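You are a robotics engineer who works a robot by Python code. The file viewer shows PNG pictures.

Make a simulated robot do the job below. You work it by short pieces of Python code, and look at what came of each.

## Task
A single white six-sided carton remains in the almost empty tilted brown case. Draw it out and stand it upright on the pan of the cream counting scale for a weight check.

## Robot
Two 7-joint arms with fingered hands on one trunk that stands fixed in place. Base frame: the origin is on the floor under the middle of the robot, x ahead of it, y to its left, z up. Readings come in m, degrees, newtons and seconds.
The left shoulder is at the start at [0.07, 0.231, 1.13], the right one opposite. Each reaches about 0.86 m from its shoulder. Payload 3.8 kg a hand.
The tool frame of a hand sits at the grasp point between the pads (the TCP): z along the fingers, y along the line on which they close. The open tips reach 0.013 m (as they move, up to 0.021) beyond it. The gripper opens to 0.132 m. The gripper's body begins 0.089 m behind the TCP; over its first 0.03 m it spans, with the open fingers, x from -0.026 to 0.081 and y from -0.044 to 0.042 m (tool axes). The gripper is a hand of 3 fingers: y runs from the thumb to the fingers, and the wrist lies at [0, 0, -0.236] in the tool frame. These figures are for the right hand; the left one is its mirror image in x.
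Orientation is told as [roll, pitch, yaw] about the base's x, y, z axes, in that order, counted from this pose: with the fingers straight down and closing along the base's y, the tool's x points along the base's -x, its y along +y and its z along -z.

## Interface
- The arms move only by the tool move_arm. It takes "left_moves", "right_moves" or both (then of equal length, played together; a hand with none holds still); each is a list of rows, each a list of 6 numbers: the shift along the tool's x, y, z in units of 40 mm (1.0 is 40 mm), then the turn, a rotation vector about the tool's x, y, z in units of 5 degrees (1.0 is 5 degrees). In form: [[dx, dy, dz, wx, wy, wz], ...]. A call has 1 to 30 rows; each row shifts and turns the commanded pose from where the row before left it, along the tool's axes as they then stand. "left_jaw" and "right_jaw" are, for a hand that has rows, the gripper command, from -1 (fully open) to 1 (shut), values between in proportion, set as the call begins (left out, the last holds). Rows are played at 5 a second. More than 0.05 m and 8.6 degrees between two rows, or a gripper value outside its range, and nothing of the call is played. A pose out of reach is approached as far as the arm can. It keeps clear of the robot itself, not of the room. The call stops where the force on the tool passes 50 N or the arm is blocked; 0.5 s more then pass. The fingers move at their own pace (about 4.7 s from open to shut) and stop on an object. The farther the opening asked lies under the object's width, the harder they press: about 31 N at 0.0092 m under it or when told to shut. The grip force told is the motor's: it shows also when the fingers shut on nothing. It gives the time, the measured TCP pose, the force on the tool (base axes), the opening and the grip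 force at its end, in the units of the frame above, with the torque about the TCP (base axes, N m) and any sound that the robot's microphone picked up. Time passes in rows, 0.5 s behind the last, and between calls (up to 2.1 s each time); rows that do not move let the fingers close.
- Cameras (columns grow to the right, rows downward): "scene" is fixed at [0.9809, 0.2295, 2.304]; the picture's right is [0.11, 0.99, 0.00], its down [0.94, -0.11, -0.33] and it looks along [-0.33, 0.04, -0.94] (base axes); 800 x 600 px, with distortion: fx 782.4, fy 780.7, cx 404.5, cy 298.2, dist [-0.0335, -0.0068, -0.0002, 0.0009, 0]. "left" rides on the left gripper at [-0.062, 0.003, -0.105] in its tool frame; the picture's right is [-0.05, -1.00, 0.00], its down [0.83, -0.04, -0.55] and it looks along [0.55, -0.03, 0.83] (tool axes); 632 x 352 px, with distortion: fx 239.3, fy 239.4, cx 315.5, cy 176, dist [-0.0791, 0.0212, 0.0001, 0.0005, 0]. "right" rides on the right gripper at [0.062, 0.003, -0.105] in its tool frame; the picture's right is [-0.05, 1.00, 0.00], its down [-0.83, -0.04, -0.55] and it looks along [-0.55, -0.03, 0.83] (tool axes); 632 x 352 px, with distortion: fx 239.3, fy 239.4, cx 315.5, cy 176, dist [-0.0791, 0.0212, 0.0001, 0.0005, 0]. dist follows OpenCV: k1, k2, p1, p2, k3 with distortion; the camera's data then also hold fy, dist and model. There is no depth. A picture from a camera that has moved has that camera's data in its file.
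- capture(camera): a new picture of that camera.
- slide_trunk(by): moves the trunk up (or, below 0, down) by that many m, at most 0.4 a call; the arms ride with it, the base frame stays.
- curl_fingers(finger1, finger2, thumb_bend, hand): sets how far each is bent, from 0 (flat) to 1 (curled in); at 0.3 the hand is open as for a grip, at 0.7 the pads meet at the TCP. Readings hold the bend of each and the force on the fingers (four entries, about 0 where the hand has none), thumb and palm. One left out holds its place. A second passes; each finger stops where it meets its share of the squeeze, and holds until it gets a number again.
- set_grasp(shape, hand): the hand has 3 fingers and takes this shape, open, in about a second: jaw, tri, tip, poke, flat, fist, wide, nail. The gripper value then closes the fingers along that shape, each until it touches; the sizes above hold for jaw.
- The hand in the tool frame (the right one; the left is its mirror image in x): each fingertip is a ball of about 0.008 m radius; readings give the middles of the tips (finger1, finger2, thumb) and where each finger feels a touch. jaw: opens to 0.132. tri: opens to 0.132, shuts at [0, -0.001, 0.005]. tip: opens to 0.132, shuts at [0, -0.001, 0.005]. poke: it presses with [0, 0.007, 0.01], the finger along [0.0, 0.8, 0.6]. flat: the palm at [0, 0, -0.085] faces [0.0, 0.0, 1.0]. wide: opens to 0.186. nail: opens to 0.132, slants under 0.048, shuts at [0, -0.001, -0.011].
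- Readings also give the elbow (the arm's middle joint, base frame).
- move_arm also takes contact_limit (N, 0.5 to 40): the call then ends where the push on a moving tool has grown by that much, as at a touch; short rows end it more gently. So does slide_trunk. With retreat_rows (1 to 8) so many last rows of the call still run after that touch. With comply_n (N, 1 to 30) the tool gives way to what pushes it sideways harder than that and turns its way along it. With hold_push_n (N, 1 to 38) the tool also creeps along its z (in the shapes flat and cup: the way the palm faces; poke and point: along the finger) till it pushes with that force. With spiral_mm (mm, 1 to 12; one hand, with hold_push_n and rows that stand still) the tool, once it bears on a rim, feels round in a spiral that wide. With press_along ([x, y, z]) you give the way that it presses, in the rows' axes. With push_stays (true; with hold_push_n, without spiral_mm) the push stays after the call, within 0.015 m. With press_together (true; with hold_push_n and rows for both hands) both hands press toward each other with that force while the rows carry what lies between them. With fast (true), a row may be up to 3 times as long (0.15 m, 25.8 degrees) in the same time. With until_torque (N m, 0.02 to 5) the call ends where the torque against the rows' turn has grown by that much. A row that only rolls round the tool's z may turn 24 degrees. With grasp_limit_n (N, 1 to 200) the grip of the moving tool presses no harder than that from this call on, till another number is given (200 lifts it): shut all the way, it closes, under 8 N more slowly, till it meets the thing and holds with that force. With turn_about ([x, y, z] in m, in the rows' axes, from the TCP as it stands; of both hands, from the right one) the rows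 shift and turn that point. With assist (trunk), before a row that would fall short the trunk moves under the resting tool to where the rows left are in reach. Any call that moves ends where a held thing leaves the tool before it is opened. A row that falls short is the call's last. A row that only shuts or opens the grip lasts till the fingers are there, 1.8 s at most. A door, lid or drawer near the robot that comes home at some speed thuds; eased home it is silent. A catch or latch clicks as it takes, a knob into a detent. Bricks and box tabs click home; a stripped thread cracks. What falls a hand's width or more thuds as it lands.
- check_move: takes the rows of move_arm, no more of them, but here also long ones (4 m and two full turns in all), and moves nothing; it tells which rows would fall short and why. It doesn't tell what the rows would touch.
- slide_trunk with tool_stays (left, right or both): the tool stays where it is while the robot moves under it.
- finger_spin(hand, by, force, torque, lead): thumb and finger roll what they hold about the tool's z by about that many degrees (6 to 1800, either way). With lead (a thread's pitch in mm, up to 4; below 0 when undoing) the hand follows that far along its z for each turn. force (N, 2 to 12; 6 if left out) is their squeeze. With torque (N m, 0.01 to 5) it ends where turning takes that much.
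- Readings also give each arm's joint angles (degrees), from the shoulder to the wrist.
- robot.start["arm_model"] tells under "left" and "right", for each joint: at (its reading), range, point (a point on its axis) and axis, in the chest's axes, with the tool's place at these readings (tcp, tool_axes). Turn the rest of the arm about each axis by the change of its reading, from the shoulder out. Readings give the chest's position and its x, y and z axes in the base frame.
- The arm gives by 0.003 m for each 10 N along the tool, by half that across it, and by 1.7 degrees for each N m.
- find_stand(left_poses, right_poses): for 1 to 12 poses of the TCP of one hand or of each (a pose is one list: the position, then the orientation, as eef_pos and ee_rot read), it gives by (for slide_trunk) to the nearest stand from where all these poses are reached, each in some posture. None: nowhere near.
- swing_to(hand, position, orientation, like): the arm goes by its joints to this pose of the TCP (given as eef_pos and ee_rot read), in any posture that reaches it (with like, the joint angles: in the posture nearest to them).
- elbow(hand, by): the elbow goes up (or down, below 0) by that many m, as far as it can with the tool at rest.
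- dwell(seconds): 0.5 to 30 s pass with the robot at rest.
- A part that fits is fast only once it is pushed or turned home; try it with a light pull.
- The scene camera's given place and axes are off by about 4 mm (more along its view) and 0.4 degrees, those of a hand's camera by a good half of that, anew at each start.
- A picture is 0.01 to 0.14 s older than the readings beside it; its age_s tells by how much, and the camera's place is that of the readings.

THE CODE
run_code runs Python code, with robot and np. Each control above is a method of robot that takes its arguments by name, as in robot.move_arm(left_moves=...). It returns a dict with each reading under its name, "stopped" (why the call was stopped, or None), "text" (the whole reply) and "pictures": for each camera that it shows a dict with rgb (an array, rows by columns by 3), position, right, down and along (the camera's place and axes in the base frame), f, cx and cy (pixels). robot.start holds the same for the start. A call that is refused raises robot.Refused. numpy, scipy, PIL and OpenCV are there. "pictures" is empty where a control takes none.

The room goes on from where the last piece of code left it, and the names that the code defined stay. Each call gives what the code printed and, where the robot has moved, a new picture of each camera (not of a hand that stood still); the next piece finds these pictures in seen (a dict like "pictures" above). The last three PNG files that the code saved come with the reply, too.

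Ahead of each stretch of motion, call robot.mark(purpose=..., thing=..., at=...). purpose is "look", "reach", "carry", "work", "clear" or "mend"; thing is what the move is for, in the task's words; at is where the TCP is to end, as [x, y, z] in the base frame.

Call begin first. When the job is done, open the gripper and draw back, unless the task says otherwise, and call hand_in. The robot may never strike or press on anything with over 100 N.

Request:
begin()

```text
The code runs in /workdir/runs/start0.
time_s: 0.0
left_eef_pos: [0.3151, 0.4765, 1.301]
left_ee_rot: [0.1, 0.0, 0.0]
left_force: [0.1, 0.2, 0.3]
left_moment: [-0.02, -0.01, 0.01]
left_grip_width: 0.1318
left_grasp_force: 0.1
left_shape: jaw
left_bend: [0.3, 0.3, 0.3]
left_finger forces: [0.0, 0.1, 0.0, 0.0, 0.0, 0.0]
left_fingertips: [[-0.0123, 0.0747, 0.005], [0.0117, 0.0737, 0.005], [-0.0003, -0.0753, 0.0042]]
left_joint angles: [165.6, 27.1, 84.0, 72.6, -139.8, -115.2, 7.2]
left_elbow: [0.2631, 0.2223, 1.3899]
right_eef_pos: [0.3035, 0.0244, 1.3013]
right_ee_rot: [0.0, -0.1, -0.1]
right_force: [-0.1, 0.3, 0.1]
right_moment: [-0.04, -0.01, 0.02]
right_grip_width: 0.1321
right_grasp_force: 0.2
right_shape: jaw
right_bend: [0.3, 0.3, 0.3]
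right_finger forces: [0.1, 0.0, 0.0, 0.0, 0.0, 0.1]
right_fingertips: [[0.0119, 0.0744, 0.0048], [-0.0126, 0.0749, 0.0043], [0.0, -0.075, 0.0042]]
right_joint angles: [164.6, 39.3, -73.3, 73.0, 140.0, -115.2, -4.6]
right_elbow: [0.2618, -0.2345, 1.3903]
trunk travel left (down, up): [-0.404, 0.078]
chest position: [0.0326, -0.0003, 1.1057]
chest axes: [[0.9185, -0.0004, -0.3954], [0.0004, 1.0, 0.0], [0.3954, -0.0002, 0.9185]]
at 0 s; pictures: scene, right, left
```

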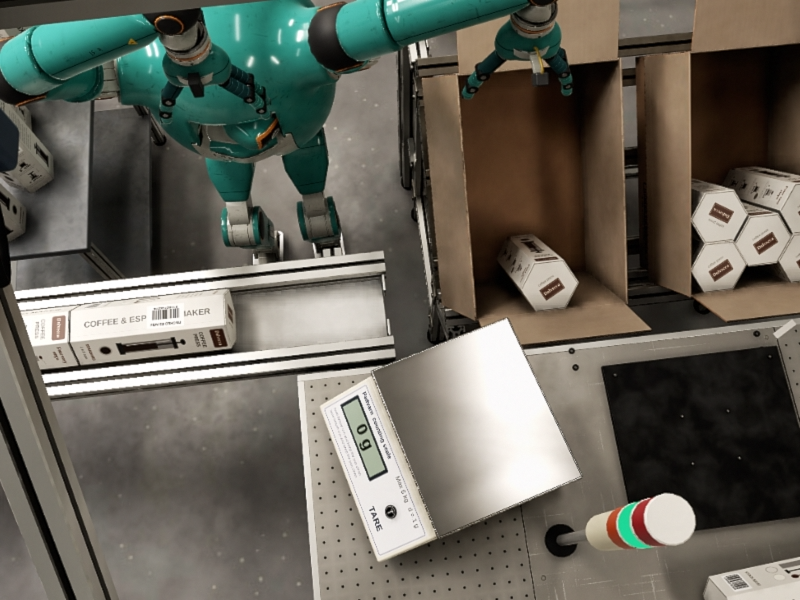

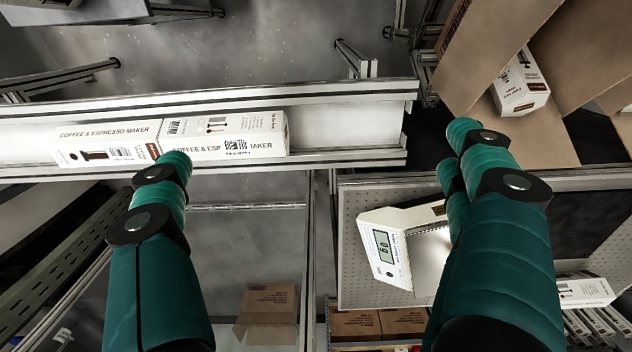

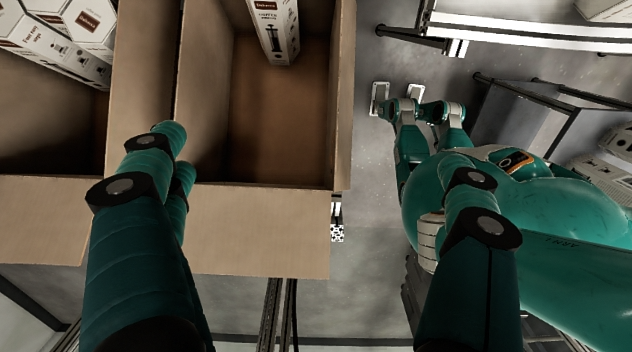

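```python
import numpy as np, cv2, json
from PIL import Image
S=robot.start
print(S.keys())
for k,p in S['pictures'].items():
    print(k,{a:(b if a!='rgb' else b.shape) for a,b in p.items()})
print(S['arm_model'])
P0=S['pictures']
def crop(p,box,s,name):
    im=Image.fromarray(np.asarray(p['rgb'],dtype=np.uint8)).crop(box)
    im=im.resize((im.width*s,im.height*s),Image.BICUBIC); im.save(name)
crop(P0['scene'],(410,0,700,350),3,'a.png')
crop(P0['left'],(150,0,400,290),4,'b.png')
crop(P0['right'],(400,0,632,200),5,'c.png')
```

```text
dict_keys(['stopped', 'text', 'time_s', 'left_eef_pos', 'left_ee_rot', 'left_force', 'left_moment', 'left_grip_width', 'left_grasp_force', 'left_shape', 'left_bend', 'left_finger forces', 'left_fingertips', 'left_joint angles', 'left_elbow', 'right_eef_pos', 'right_ee_rot', 'right_force', 'right_moment', 'right_grip_width', 'right_grasp_force', 'right_shape', 'right_bend', 'right_finger forces', 'right_fingertips', 'right_joint angles', 'right_elbow', 'trunk travel left (down, up)', 'chest position', 'chest axes', 'pictures', 'arm_model'])
scene {'position': array([0.9809, 0.2295, 2.304 ]), 'right': array([0.1113, 0.9938, 0.    ]), 'down': array([ 0.9377, -0.1051, -0.3313]), 'along': array([-0.3292,  0.0369, -0.9435]), 'f': 782.4, 'cx': 404.5, 'cy': 298.2, 'fy': 780.7, 'dist': array([-0.0335, -0.0068, -0.0002,  0.0009,  0.    ]), 'model': 'radial', 'age_s': 0.042, 'rgb': (600, 800, 3)}
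right {'position': array([0.241 , 0.0252, 1.405 ]), 'right': array([0.053 , 0.9986, 0.0019]), 'down': array([ 0.8308, -0.0452,  0.5548]), 'along': array([ 0.554 , -0.0279, -0.832 ]), 'f': 239.3, 'cx': 315.5, 'cy': 176.0, 'fy': 239.4, 'dist': array([-0.0791,  0.0212,  0.0001,  0.0005,  0.    ]), 'model': 'radial', 'age_s': 0.021, 'rgb': (352, 632, 3)}
left {'position': array([0.3779, 0.481 , 1.4076]), 'right': array([ 0.0509, -0.9987, -0.0018]), 'down': array([-0.8306, -0.0434,  0.5551]), 'along': array([-0.5544, -0.0268, -0.8318]), 'f': 239.3, 'cx': 315.5, 'cy': 176.0, 'fy': 239.4, 'dist': array([-0.0791,  0.0212,  0.0001,  0.0005,  0.    ]), 'model': 'radial', 'age_s': 0.013, 'rgb': (352, 632, 3)}
{'left': {'at': [165.6, 27.13, 83.95, 72.58, -139.8, -115.17, 7.19], 'range': [[-66.0, 170.0], [-23.0, 147.0], [-147.0, 147.0], [2.0, 144.0], [-164.0, 164.0], [-115.0, 115.0], [-172.0, 172.0]], 'point': [[0.02, 0.1739, 0.0], [0.0251, 0.231, 0.0384], [0.0488, 0.2197, 0.1315], [0.0998, 0.2222, 0.3533], [0.1018, 0.2958, 0.4206], [0.0887, 0.4774, 0.509], [0.1104, 0.4774, 0.4585]], 'axis': [[0.0, -0.9553, -0.2955], [-0.9686, -0.0735, 0.2376], [-0.2449, 0.1169, -0.9625], [-0.9587, -0.1774, 0.2224], [0.0648, -0.8974, -0.4365], [0.9111, -0.1253, 0.3928], [-0.3961, -0.0013, 0.9182]], 'slides': [False, False, False, False, False, False, False], 'tcp': [0.1823, 0.4777, 0.2919], 'tool_axes': [[-0.9182, 0.0002, -0.3961], [-0.0004, 1.0, 0.0013], [0.3961, 0.0013, -0.9182]]}, 'right': {'at': [164.59, 39.29, -73.25, 72.96, 140.05, -115.17, -4.56], 'range': [[-66.0, 170.0], [-23.0, 147.0], [-147.0, 147.0], [2.0, 144.0], [-164.0, 164.0], [-115.0, 115.0], [-172.0, 172.0]], 'point': [[0.02, -0.1739, 0.0], [0.0254, -0.2311, 0.0383], [0.0492, -0.2403, 0.1316], [0.0994, -0.2331, 0.3534], [0.0983, -0.1583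, 0.4194], [0.0777, 0.0242, 0.5042], [0.0995, 0.0243, 0.4537]], 'axis': [[0.0, -0.9553, 0.2955], [0.964, -0.0785, -0.2539], [0.2462, -0.0955, 0.9645], [-0.952, -0.2107, 0.2222], [-0.1018, 0.9022, 0.4192], [0.9152, -0.0802, 0.395], [0.3962, 0.0, -0.9182]], 'slides': [False, False, False, False, False, False, False], 'tcp': [0.1713, 0.0243, 0.2872], 'tool_axes': [[-0.9182, 0.0007, -0.3962], [0.0006, 1.0, 0.0003], [0.3962, 0.0, -0.9182]]}}
at 0 s; pictures: a.png, b.png, c.png
```

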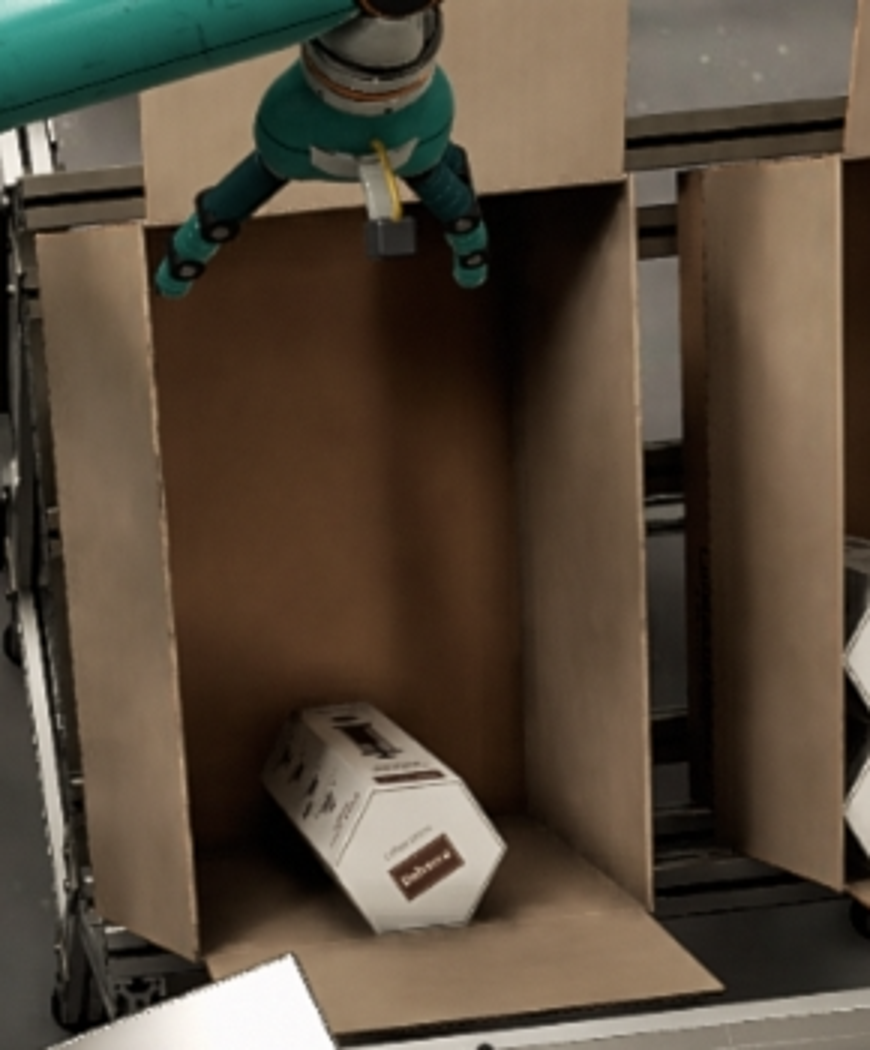

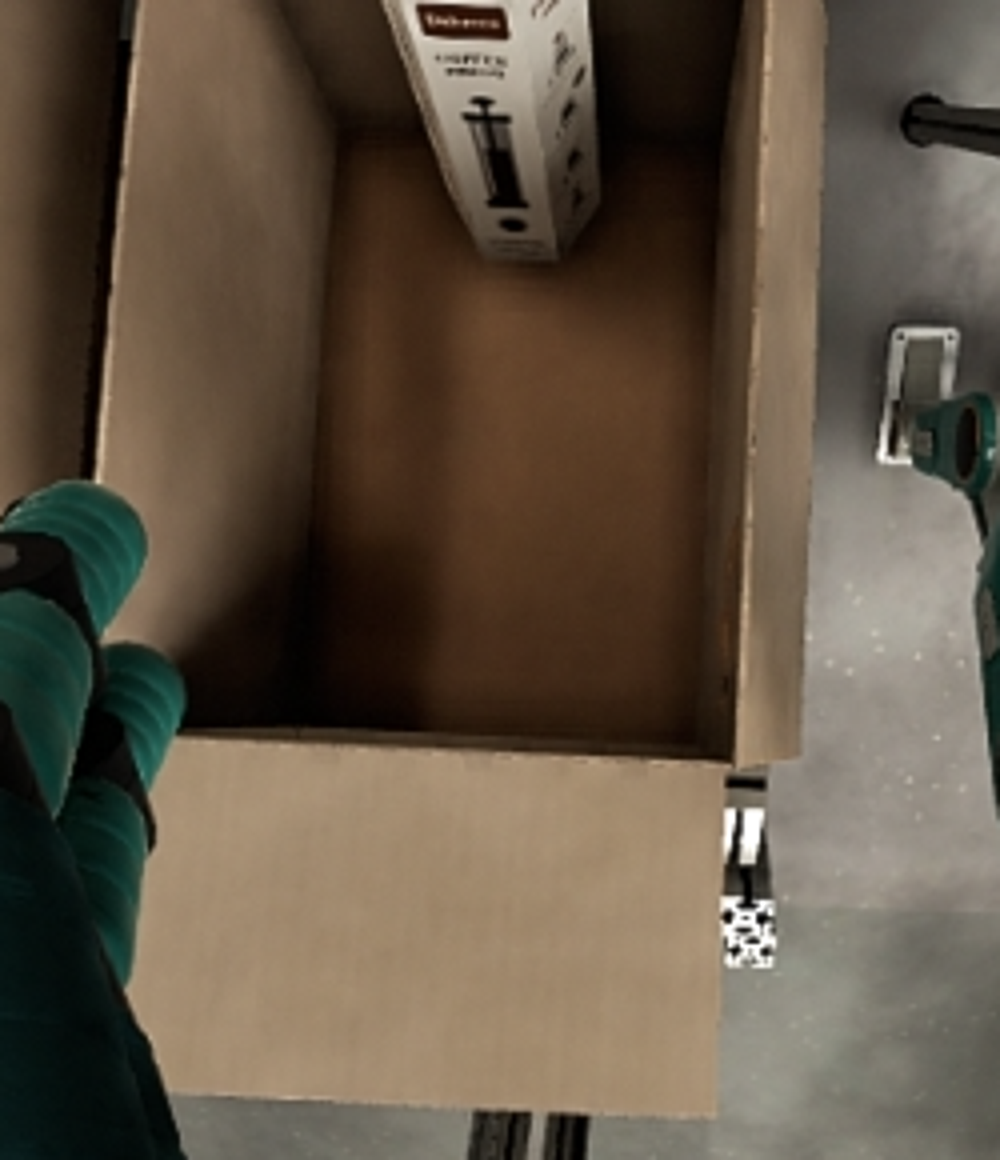

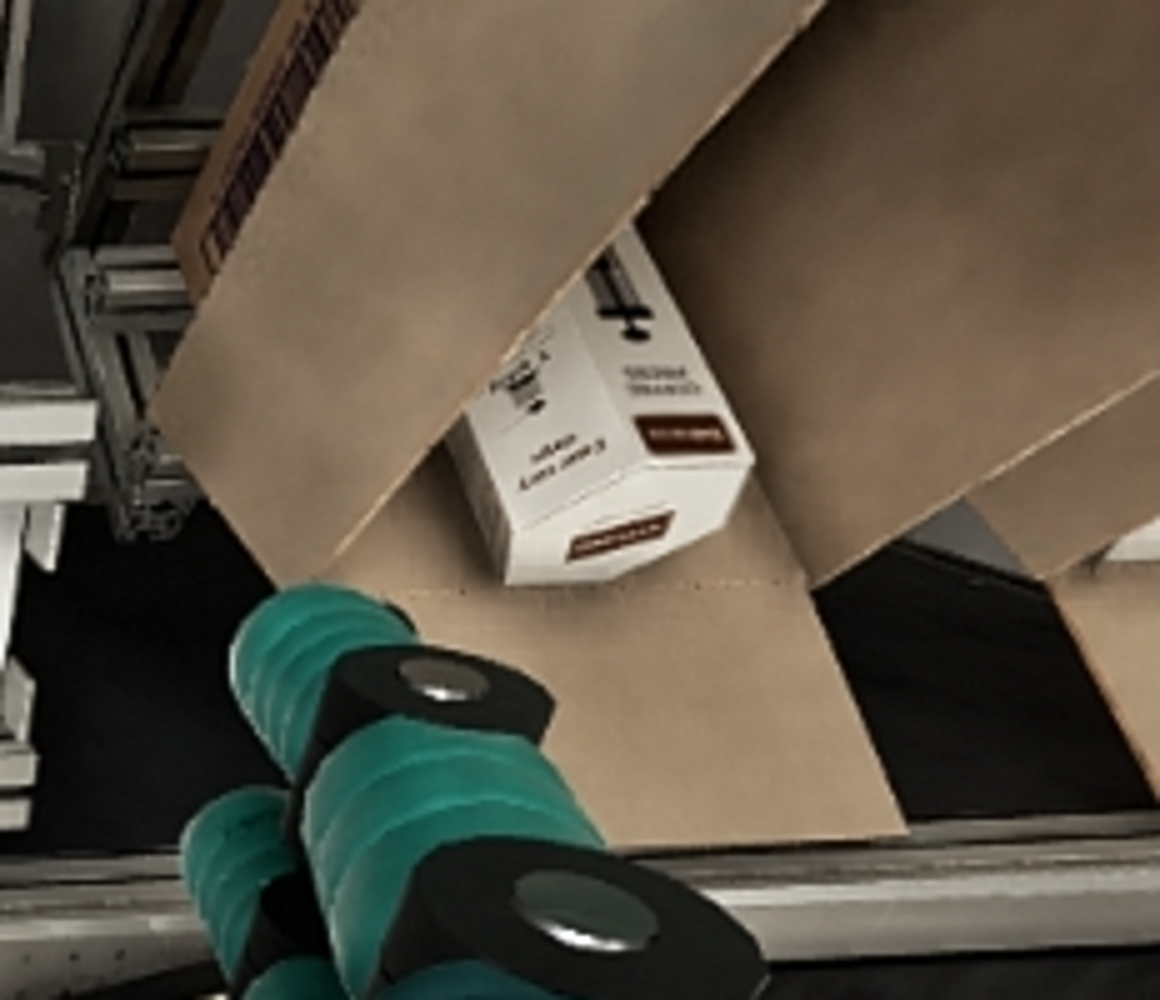

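```python
def ray(p,uv):
    K=np.array([[p['f'],0,p['cx']],[0,p['fy'],p['cy']],[0,0,1]])
    n=cv2.undistortPointsIter(np.array([[uv]],float),K,np.array(p['dist']),None,None,(3,50,1e-9))[0,0]
    d=n[0]*np.array(p['right'])+n[1]*np.array(p['down'])+np.array(p['along'])
    return np.array(p['position']),d/np.linalg.norm(d)
def proj(p,X):
    X=np.atleast_2d(X)-p['position']
    c=np.c_[X@p['right'],X@p['down'],X@p['along']]
    K=np.array([[p['f'],0,p['cx']],[0,p['fy'],p['cy']],[0,0,1]])
    return cv2.projectPoints(c,np.zeros(3),np.zeros(3),K,np.array(p['dist']))[0][:,0]
def tri(obs):
    A=np.zeros((3,3));b=np.zeros(3);rs=[ray(p,uv) for p,uv in obs]
    for o,d in rs:
        M=np.eye(3)-np.outer(d,d);A+=M;b+=M@o
    X=np.linalg.solve(A,b)
    return X,[round(float(np.linalg.norm(np.cross(X-o,d))),4) for o,d in rs]
def onz(p,uv,z):
    o,d=ray(p,uv);return o+d*(z-o[2])/d[2]
def un(uv,s,off): return (np.array(uv)+.5)/s-.5+np.array(off)
np.set_printoptions(precision=4,suppress=True)
sc=[(374,790),(460,780),(505,848),(468,924),(376,931),(333,868)]
rc=[(643,463),(753,463),(725,528),(610,580),(505,584),(511,528)]
H=[]
for a,b in zip(sc,rc):
    X,e=tri([(P0['scene'],un(a,3,(410,0))),(P0['right'],un(b,5,(400,0)))]);H.append(X);print(X,e)
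H=np.array(H);print(H.mean(0),[np.linalg.norm(H[i]-H[(i+1)%6]) for i in range(6)])
print(np.linalg.svd(H-H.mean(0))[2])
print('bottom')
print(tri([(P0['scene'],un((300,709),3,(410,0))),(P0['left'],un((558,260),4,(150,0)))]))
print(tri([(P0['scene'],un((367,702),3,(410,0))),(P0['left'],un((485,260),4,(150,0)))]))
print(tri([(P0['scene'],un((262,775),3,(410,0))),(P0['left'],un((602,200),4,(150,0)))]))
print('case')
print('front-left rim',tri([(P0['scene'],un((653,910),3,(410,0))),(P0['right'],un((812,587),5,(400,0)))]))
print('flap corner',tri([(P0['scene'],un((724,990),3,(410,0))),(P0['right'],un((908,833),5,(400,0)))]))
print('back right rim',tri([(P0['scene'],un((146,226),3,(410,0))),(P0['left'],un((732,762),4,(150,0)))]))
print('floor front left',tri([(P0['scene'],un((526,816),3,(410,0))),(P0['left'],un((338,134),4,(150,0)))]))
print('side flap front',tri([(P0['scene'],un((98,915),3,(410,0))),(P0['right'],un((146,410),5,(400,0)))]))
print('side flap back',tri([(P0['scene'],un((37,235),3,(410,0))),(P0['left'],un((800,757),4,(150,0)))]))
crop(P0['scene'],(300,300,720,590),3,'a.png')
crop(P0['right'],(330,170,632,330),4,'b.png')
crop(P0['scene'],(485,220,595,325),9,'c.png')
```

```text
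[0.4115 0.5628 0.8063] [0.0, 0.0]
[0.4122 0.6218 0.808 ] [0.001, 0.001]
[0.4555 0.651  0.7802] [0.0012, 0.0012]
[0.4967 0.6244 0.7479] [0.0001, 0.0001]
[0.4959 0.5583 0.7501] [0.0009, 0.0009]
[0.4543 0.5313 0.7733] [0.001, 0.001]
[0.4544 0.5916 0.7776] [np.float64(0.059070346247163556), np.float64(0.059138083885503755), np.float64(0.058681749757198545), np.float64(0.06611905863711008), np.float64(0.0547590375437629), np.float64(0.06253489366218523)]
[[-0.24    0.9486  0.2063]
 [-0.7881 -0.3144  0.5292]
 [-0.5668  0.0356 -0.8231]]
bottom
(array([0.2544, 0.5616, 0.5925]), [0.0018, 0.0018])
(array([0.2494, 0.6202, 0.5797]), [0.0001, 0.0001])
(array([0.2967, 0.5284, 0.5653]), [0.0011, 0.0011])
case
front-left rim (array([0.5034, 0.7534, 0.751 ]), [0.0019, 0.0019])
flap corner (array([0.5996, 0.7457, 0.8768]), [0.0009, 0.0009])
back right rim (array([0.0936, 0.4332, 1.0288]), [0.0001, 0.0001])
floor front left (array([0.3328, 0.7518, 0.5029]), [0.0006, 0.0006])
side flap front (array([0.4202, 0.3782, 0.6241]), [0.0007, 0.0007])
side flap back (array([0.012 , 0.3749, 0.9123]), [0.0003, 0.0003])
at 0 s; pictures: a.png, b.png, c.png
```

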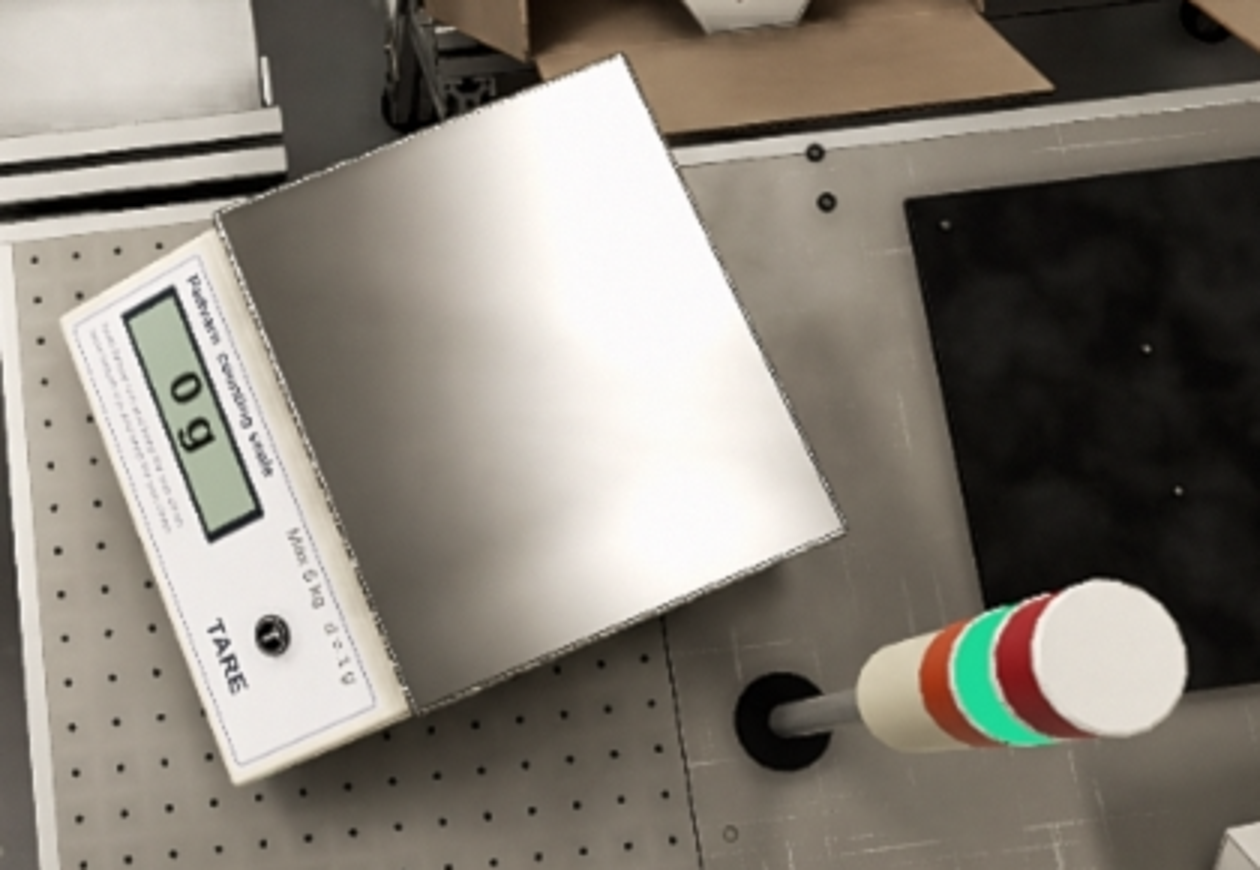

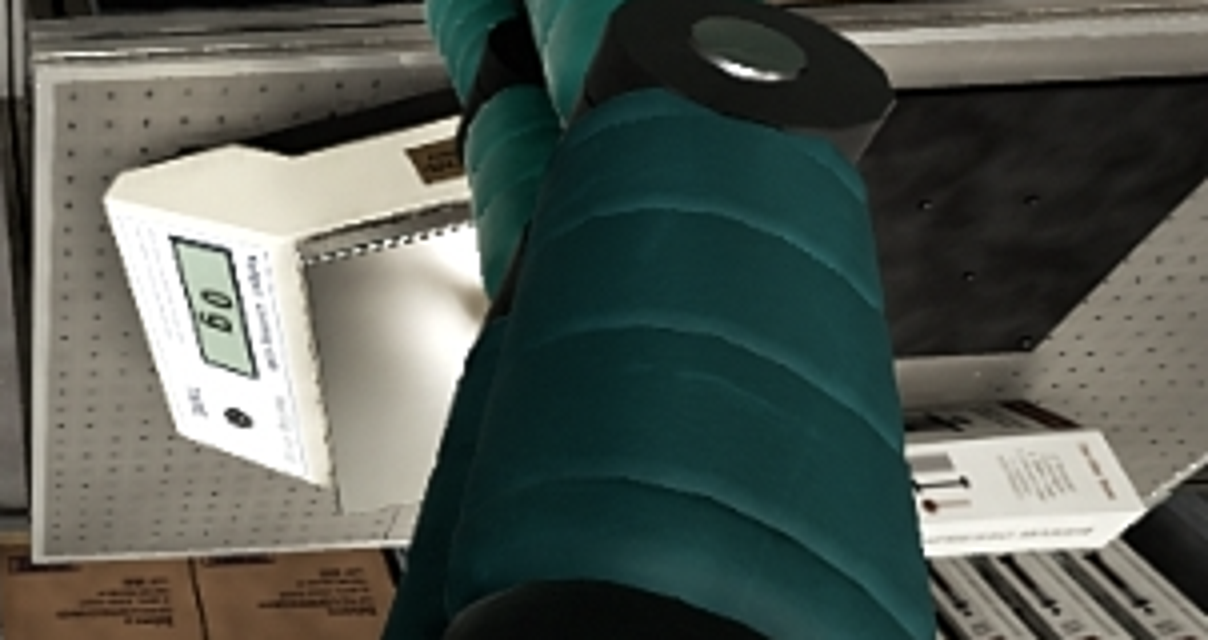

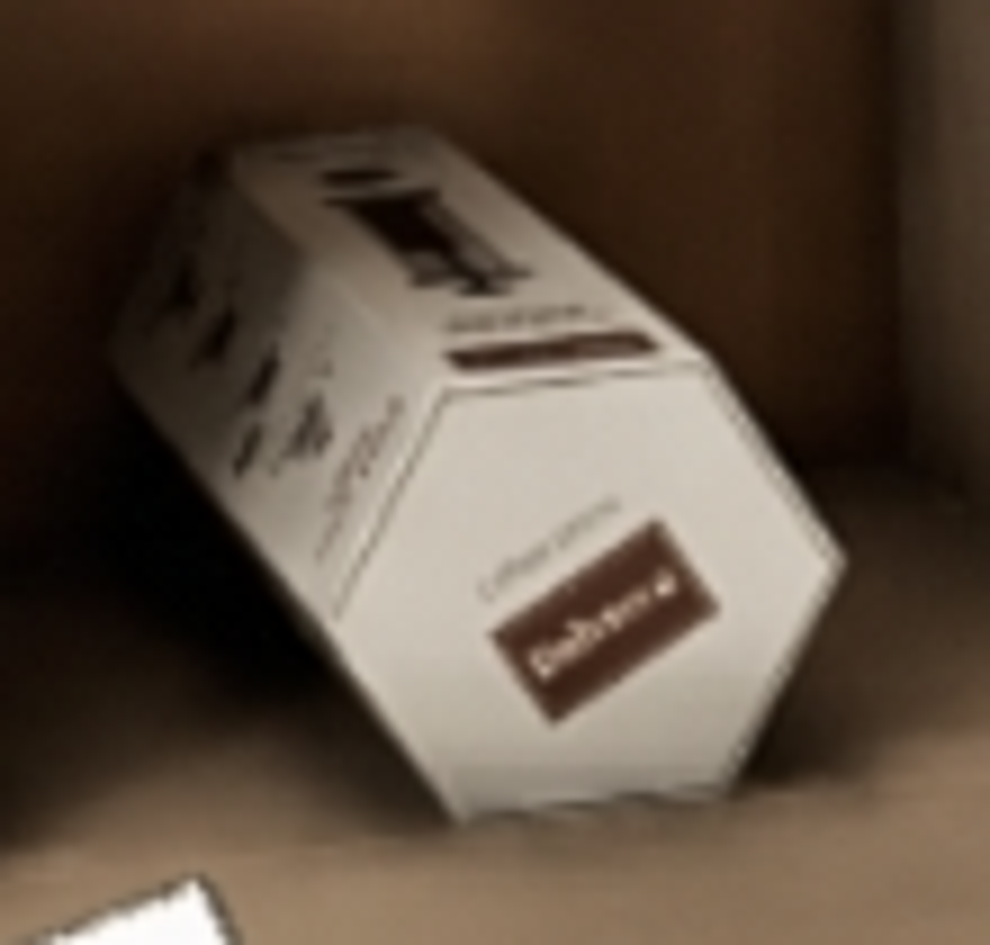

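```python
s=lambda uv:(P0['scene'],un(uv,3,(300,300)))
r=lambda uv:(P0['right'],un(uv,4,(330,170)))
for n,a,b in [('pan near',(216,215),(303,264)),('pan far',(416,714),(338,513)),('lcd1',(122,317),(170,236)),('lcd2',(175,286),(229,249)),('lcd3',(263,514),(258,379)),('lcd4',(212,544),(204,362)),('tare',(272,635),(237,417)),('body',(62,320),(105,199)),('body2',(236,784),(181,433)),('mat scr',(945,224),(925,204)),('mat2',(1146,348),(925,204)),('mat3',(1178,491),(968,275)),('table',(12,245),(52,82))]:
    print(n,tri([s(a),r(b)]))
for z in (0.85,0.9,0.95):
    C=np.array([onz(*s(uv),z) for uv in [(216,215),(622,53),(846,532),(416,714)]]);print(C,C.mean(0),[np.linalg.norm(C[i]-C[(i+1)%4]) for i in range(4)])
crop(P0['scene'],(0,0,800,600),2,'a.png')
crop(P0['left'],(0,0,632,352),2,'b.png')
crop(P0['right'],(0,0,632,352),2,'c.png')
```

```text
pan near (array([0.6609, 0.2093, 1.0348]), [0.0012, 0.0012])
pan far (array([0.9383, 0.2848, 1.0332]), [0.0027, 0.0027])
lcd1 (array([0.6991, 0.1487, 0.9723]), [0.0012, 0.0012])
lcd2 (array([0.6895, 0.1808, 0.9943]), [0.0018, 0.0018])
lcd3 (array([0.8222, 0.2172, 0.9953]), [0.0018, 0.0018])
lcd4 (array([0.8327, 0.1863, 0.9711]), [0.0025, 0.0025])
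tare (array([0.8863, 0.2145, 0.9823]), [0.0024, 0.0024])
body (array([0.6911, 0.1111, 0.944 ]), [0.002, 0.002])
body2 (array([0.9608, 0.1862, 0.9459]), [0.002, 0.002])
mat scr (array([0.6956, 0.6324, 0.9859]), [0.007, 0.007])
mat2 (array([0.7747, 0.7533, 0.9107]), [0.0017, 0.0017])
mat3 (array([0.8427, 0.7688, 0.931 ]), [0.0271, 0.0271])
table (array([0.6303, 0.0799, 0.8937]), [0.0018, 0.0018])
[[0.6139 0.2076 0.85  ]
 [0.5353 0.4809 0.85  ]
 [0.8548 0.5695 0.85  ]
 [0.9311 0.2957 0.85  ]] [0.7338 0.3884 0.85  ] [np.float64(0.284393703710059), np.float64(0.33150018053615726), np.float64(0.284269688111209), np.float64(0.32925963052063856)]
[[0.6265 0.2083 0.9   ]
 [0.5506 0.4723 0.9   ]
 [0.8591 0.5578 0.9   ]
 [0.9329 0.2934 0.9   ]] [0.7423 0.383  0.9   ] [np.float64(0.27461400275716846), np.float64(0.3201005869826443), np.float64(0.2744942517937672), np.float64(0.31793708476683386)]
[[0.6391 0.2091 0.95  ]
 [0.566  0.4636 0.95  ]
 [0.8634 0.5461 0.95  ]
 [0.9346 0.2911 0.95  ]] [0.7508 0.3775 0.95  ] [np.float64(0.26483430180427775), np.float64(0.3087009934291314), np.float64(0.2647188154763253), np.float64(0.3066145390130293)]
at 0 s; pictures: a.png, b.png, c.png
```

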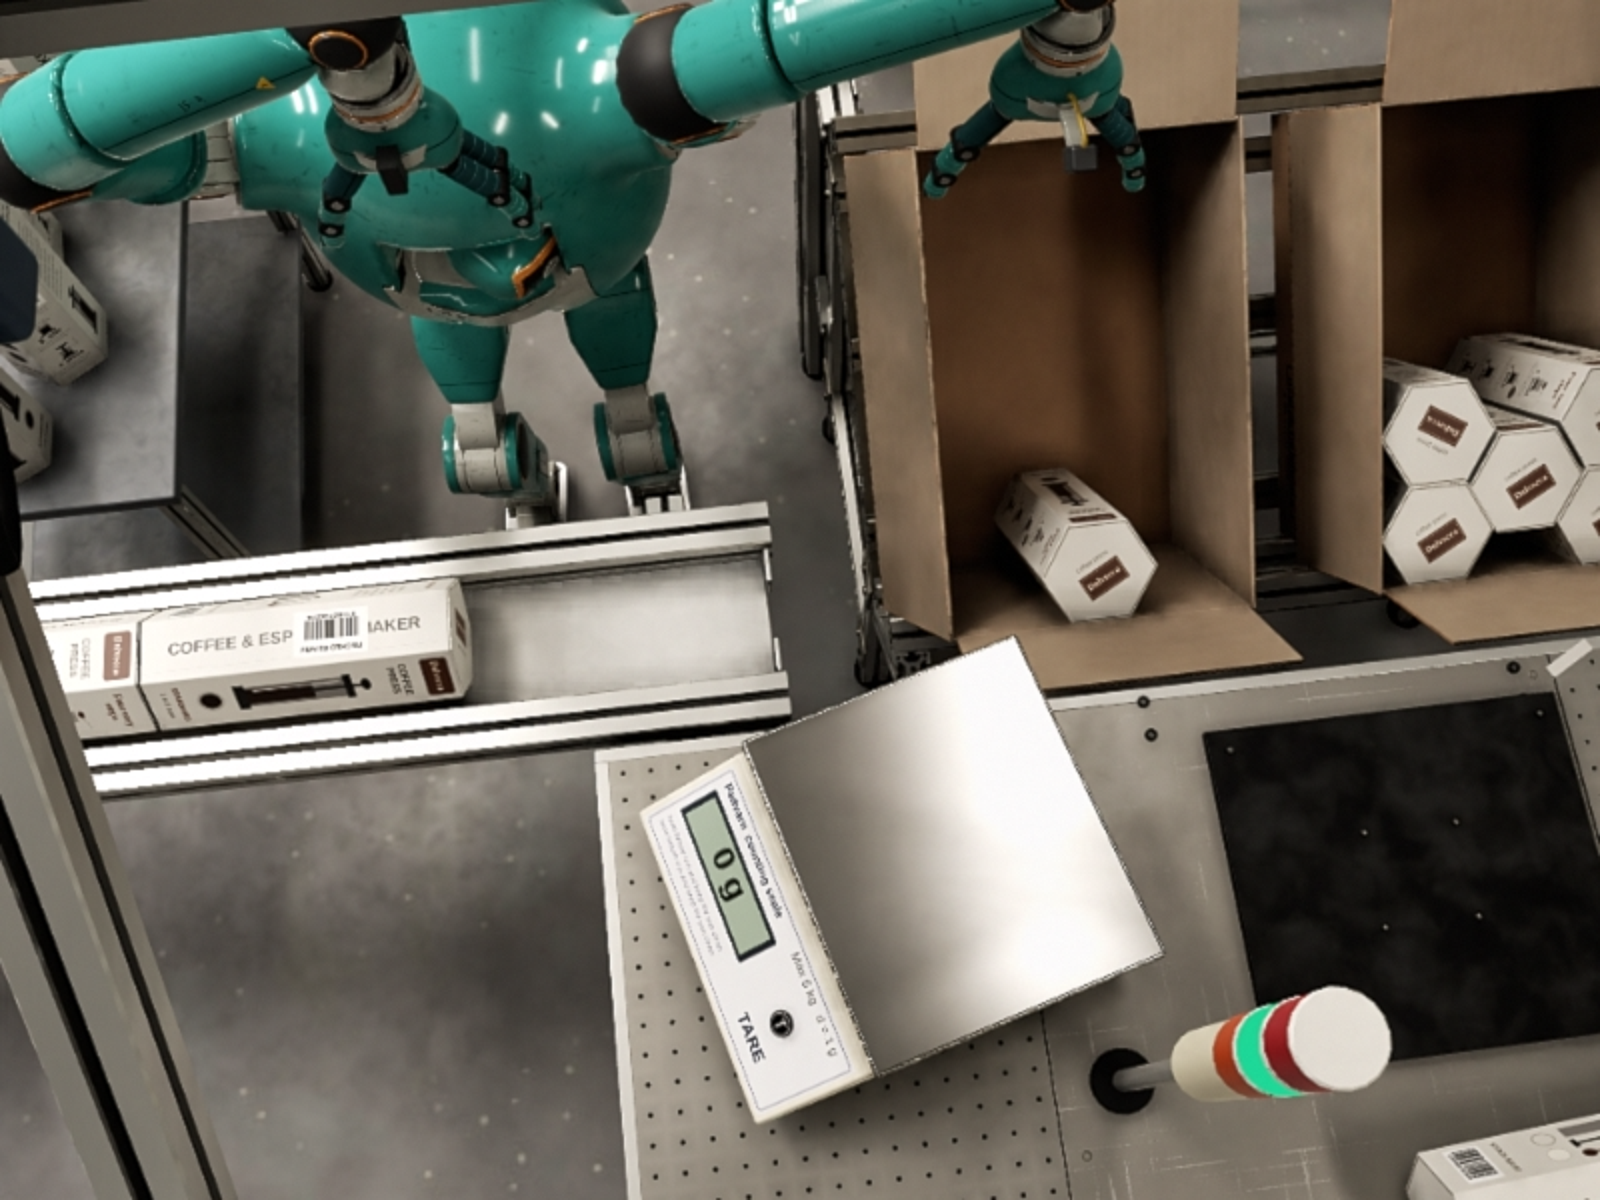

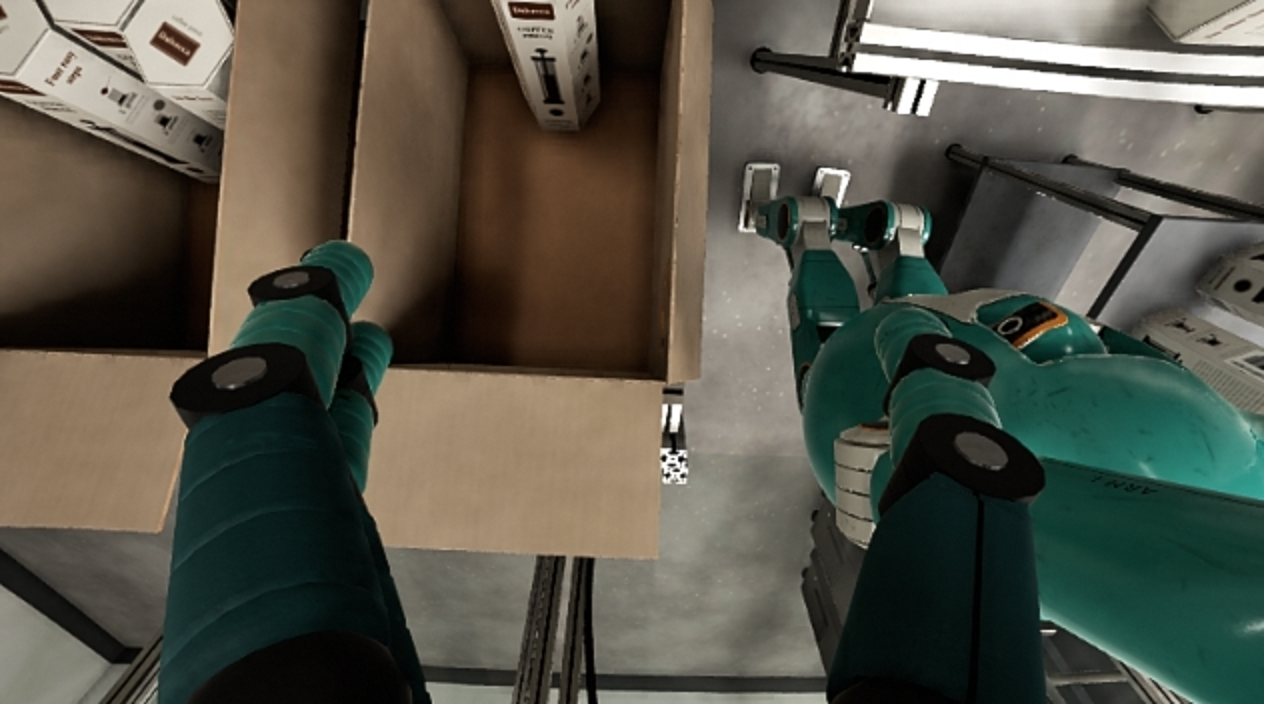

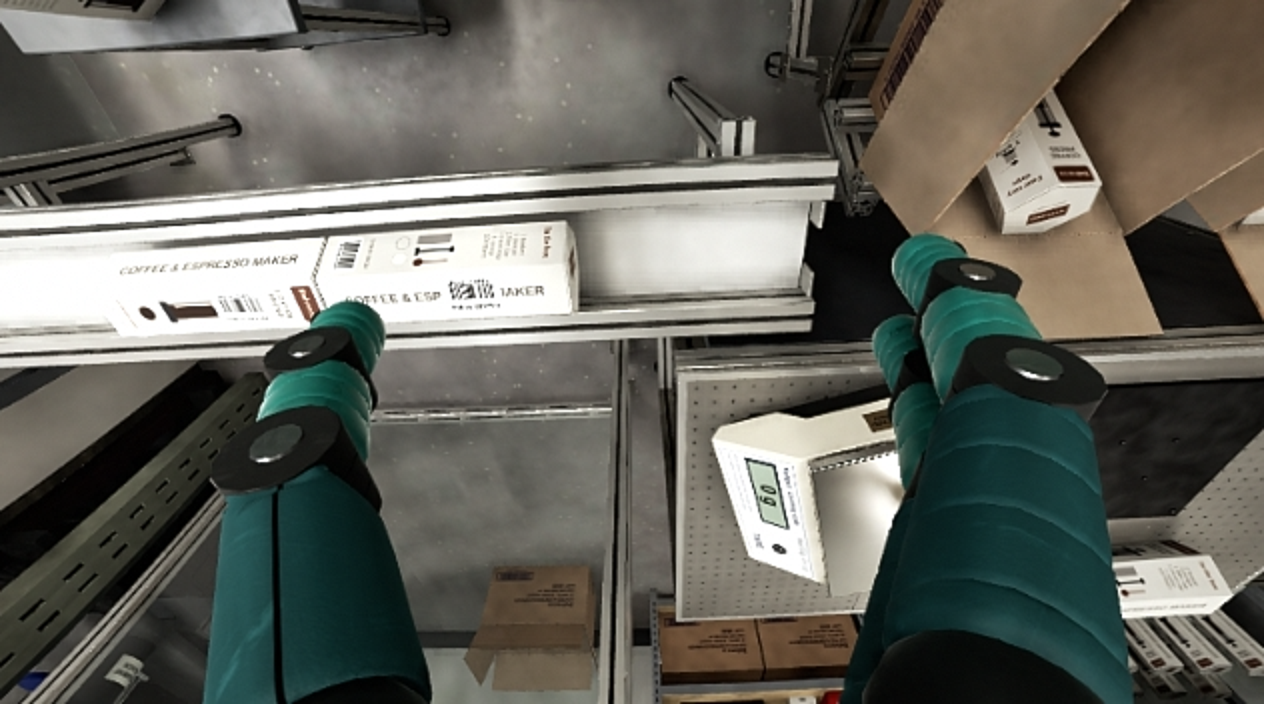

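```python
from scipy.spatial.transform import Rotation as Rot
R0=np.diag([-1.,1,-1])
def Rof(rpy): return Rot.from_euler('xyz',rpy,degrees=True).as_matrix()@R0
def rpyof(R): return Rot.from_matrix(R@R0.T).as_euler('xyz',degrees=True)
pL=np.array(S['left_eef_pos']);RL=Rof(S['left_ee_rot'])
for n,a,b in [('th d',(186,270),(951,353)),('th m',(220,230),(980,450)),('f d',(475,272),(291,279)),('f m',(462,224),(240,374))]:
    X,e=tri([(P0['scene'],un(a,3,(410,0))),(P0['left'],un(b,2,(0,0)))]);print(n,RL.T@(X-pL),e)
    o,d=ray(P0['left'],un(b,2,(0,0)));o=RL.T@(o-pL);d=RL.T@d
    for x in ((-0.010,-0.013) if n[0]=='t' else (-0.022,-0.025)): print('   ',o+d*(x-o[0])/d[0])
C=np.array([onz(*s(uv),1.033) for uv in [(216,215),(622,53),(846,532),(416,714)]]);print(C,C.mean(0))
print('lamp base',onz(*s((783,720)),0.905))
crop(P0['scene'],(450,0,590,110),8,'a.png')
crop(P0['scene'],(145,10,285,130),8,'b.png')
```

```text
th d [-0.0065 -0.0732 -0.0161] [0.0003, 0.0003]
    [-0.01   -0.0681 -0.0222]
    [-0.013  -0.0639 -0.027 ]
th m [-0.0075 -0.0594 -0.0488] [0.0005, 0.0005]
    [-0.01   -0.0559 -0.0521]
    [-0.013  -0.0525 -0.0552]
f d [-0.0245  0.0676 -0.0231] [0.0032, 0.0032]
    [-0.022   0.0685 -0.0248]
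    [-0.025   0.0638 -0.0308]
f m [-0.0249  0.0535 -0.0593] [0.0003, 0.0003]
    [-0.022   0.0577 -0.055 ]
    [-0.025   0.0538 -0.0588]
[[0.6601 0.2103 1.033 ]
 [0.5914 0.4493 1.033 ]
 [0.8706 0.5267 1.033 ]
 [0.9374 0.2873 1.033 ]] [0.7649 0.3684 1.033 ]
lamp base [0.9601 0.5014 0.905 ]
at 0 s; pictures: a.png, b.png
```

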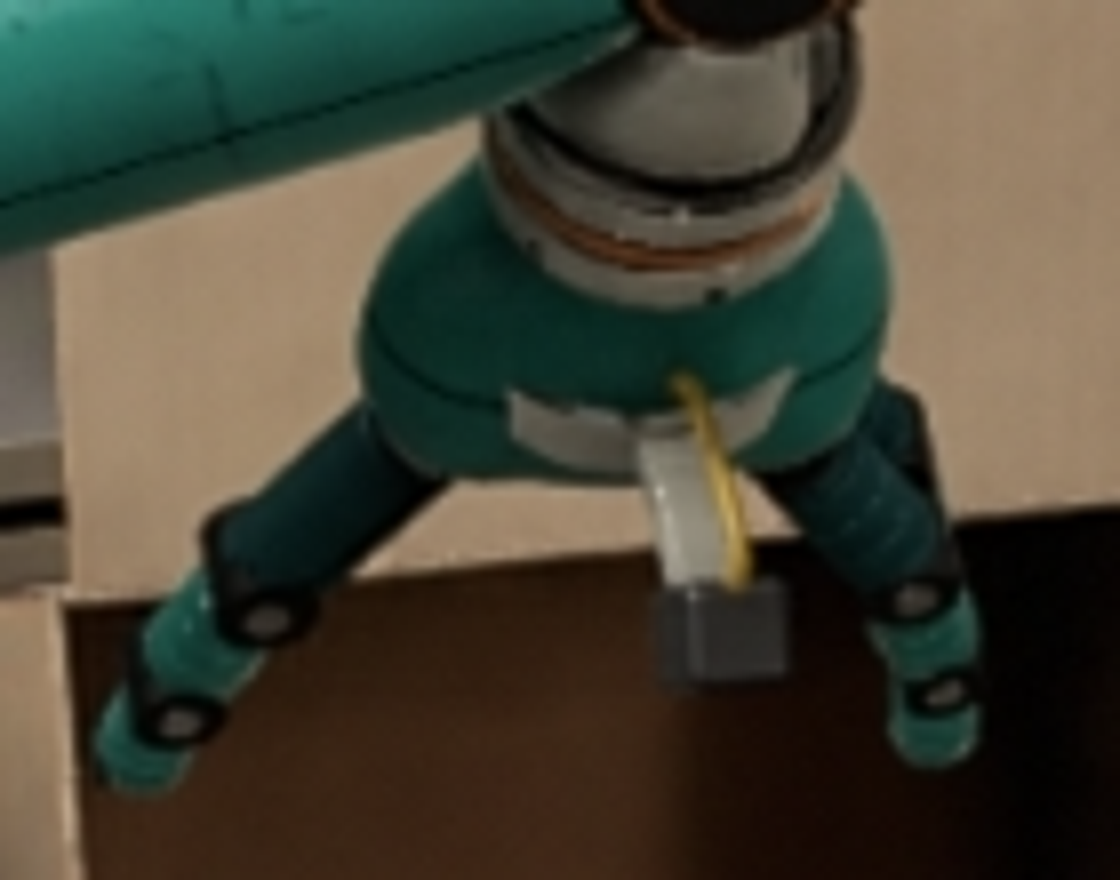

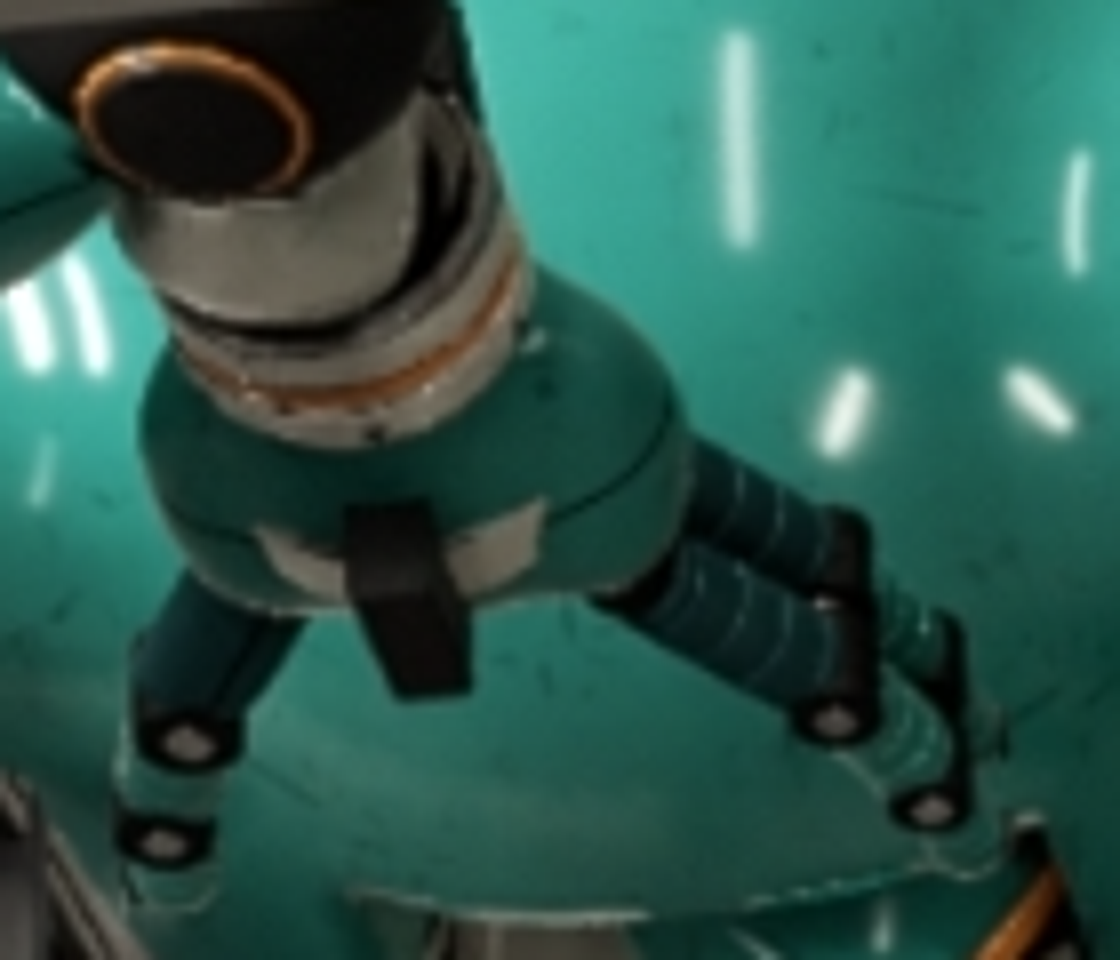

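```python
from scipy.optimize import least_squares
AM=S['arm_model']['left']
def fk(q,st=S):
    cp=np.array(st['chest position']);CR=np.array(st['chest axes']).T
    R=np.eye(3);t=np.zeros(3);pts=[]
    for i in range(7):
        p=np.array(AM['point'][i]);ax=np.array(AM['axis'][i]);ax=ax/np.linalg.norm(ax)
        pts.append(cp+CR@(R@p+t))
        Ri=Rot.from_rotvec(ax*np.radians(q[i]-AM['at'][i])).as_matrix()
        t=t+R@(p-Ri@p);R=R@Ri
    return cp+CR@(R@np.array(AM['tcp'])+t),CR@R@np.array(AM['tool_axes']).T,np.array(pts)
print(fk(S['left_joint angles']))
# fit the prism
def hexpts(T,tilt,side,L):
    a=np.array([np.sin(tilt),0,np.cos(tilt)]);n=np.array([np.cos(tilt),0,-np.sin(tilt)]);y=np.array([0,1.,0])
    ang=np.radians([210,150,90,30,-30,-90])
    top=np.array([T+side*(np.cos(t)*n+np.sin(t)*y) for t in ang]);return top,top-L*a
def res(v):
    top,bot=hexpts(v[:3],*v[3:])
    e=[proj(P0['scene'],top)-[un(a,3,(410,0)) for a in sc],proj(P0['right'],top)-[un(a,5,(400,0)) for a in rc],
       proj(P0['scene'],bot[[0,1,5]])-[un(a,3,(410,0)) for a in [(300,709),(367,702),(262,775)]],
       proj(P0['left'],bot[[0,1,5]])-[un(a,4,(150,0)) for a in [(558,260),(485,260),(602,200)]]]
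    return np.concatenate(e).ravel()
f=least_squares(res,[.454,.592,.778,.61,.06,.275]);print(f.x,np.degrees(f.x[3]),np.abs(f.fun).max())
T=f.x[:3];tilt=np.radians(34.7)
a=np.array([np.sin(tilt),0,np.cos(tilt)]);n=np.array([np.cos(tilt),0,-np.sin(tilt)]);Y=np.array([0,1.,0])
def graspR(u,a,al):
    z=np.cos(al)*u-np.sin(al)*a;y=np.cross(a,u);return np.c_[np.cross(y,z),y,z]
u=np.cos(np.pi/6)*n+.5*Y;al=np.radians(30)
RG=graspR(u,a,al);G=T-0.06*a-0.008*u
print(RG,G,rpyof(RG))
lo,hi=np.array(AM['range']).T
def iks(p,R,st=S,N=40):
    out=[];rng=np.random.default_rng(0)
    for k in range(N):
        def e(q):
            pp,RR,_=fk(q,st);return np.r_[pp-p,.2*Rot.from_matrix(RR@R.T).as_rotvec()]
        o=least_squares(e,rng.uniform(lo,hi),bounds=(lo,hi),max_nfev=60)
        if o.cost<1e-7: out.append(o.x)
    return out
for q in sorted(iks(G,RG),key=lambda q:fk(q)[2][3][2]):
    pts=fk(q)[2];print(q.round(0),pts[3],round((pts[3]-T)@a,3))
for az in (0,15,30):
    uu=np.array([np.cos(np.radians(az)),np.sin(np.radians(az)),0]);RP=graspR(uu,np.array([0,0,1.]),al)
    pp=np.array([.765,.368,1.033+.215])-.008*uu
    print(az,robot.find_stand(left_poses=[list(G)+list(rpyof(RG)),list(pp)+list(rpyof(RP)),list(pp+[0,0,.04])+list(rpyof(RP))])['text'])
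```

```text
(array([0.3159, 0.4769, 1.3016]), array([[-1.    ,  0.0012,  0.0006],
       [ 0.0013,  1.    ,  0.0004],
       [-0.0006,  0.0004, -1.    ]]), array([[0.051 , 0.1736, 1.0978],
       [0.0709, 0.2307, 1.131 ],
       [0.1295, 0.2193, 1.2072],
       [0.2641, 0.2216, 1.3907],
       [0.2926, 0.2952, 1.4517],
       [0.3158, 0.4768, 1.538 ],
       [0.3157, 0.4768, 1.4831]]))
[0.4544 0.5913 0.778  0.6225 0.0603 0.2752] 35.66741635324684 1.5264679609938412
[[-0.849  -0.4111  0.332 ]
 [-0.25    0.866   0.433 ]
 [-0.4655  0.2846 -0.838 ]] [0.4146 0.5873 0.7327] [ 18.7602 -27.7421  16.4076]
[  47.    3.   66.  111.  164.   88. -130.] [0.2021 0.2496 0.8033] -0.123
[  47.    2.   66.  111.  164.   88. -130.] [0.2026 0.2492 0.8035] -0.122
[  49.    2.   68.  111.  162.   87. -132.] [0.2105 0.243  0.8071] -0.115
[  13.   38.   26.  110. -163.   88.  -77.] [0.0514 0.448  0.8462] -0.173
[  13.   39.   25.  110. -163.   88.  -76.] [0.0508 0.4498 0.8478] -0.172
[ 81.  -1. 104. 111. -32. -72.  15.] [0.3311 0.1864 0.9121] 0.04
[  84.    0.  108.  111.  147.   70. -168.] [0.3422 0.1857 0.9278] 0.059
[  87.    1.  110.  111.  147.   69. -171.] [0.3492 0.186  0.9387] 0.072
[   3.   82.   -4.  109. -142.   65.  -33.] [0.0677 0.5607 1.0391] -0.006
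[  4.  84.  -6. 109.  39. -63. 149.] [0.0739 0.5624 1.0519] 0.009
[  5.  88. -11. 109.  40. -60. 153.] [0.0838 0.5637 1.0706] 0.03
[   6.   89.  -12.  109. -140.   60.  -26.] [0.0866 0.5639 1.0759] 0.035
[  11.   95.  -21.  109. -139.   56.  -21.] [0.1015 0.5628 1.0992] 0.063
[  12.   96.  -24.  110. -139.   55.  -20.] [0.1047 0.5623 1.1039] 0.069
[115.  25. 144. 110. 145.  44. 149.] [0.4019 0.2578 1.1142] 0.246
[117.  27. 146. 110. 146.  43. 145.] [0.4009 0.2671 1.1255] 0.255
[117.  28. 147. 110. 146.  42. 143.] [0.4002 0.272  1.131 ] 0.259
[ 40. 102. -58. 111.  40. -49. 169.] [0.1326 0.555  1.1384] 0.113
[  43.  103.  -62.  111. -140.   49.  -10.] [0.1346 0.5543 1.1408] 0.116
[ 57. 103. -77. 111.  39. -48. 172.] [0.1417 0.5518 1.1479] 0.126
0 by: 0.0
15 by: 0.0
30 by: 0.0
at 0 s; pictures: scene
```

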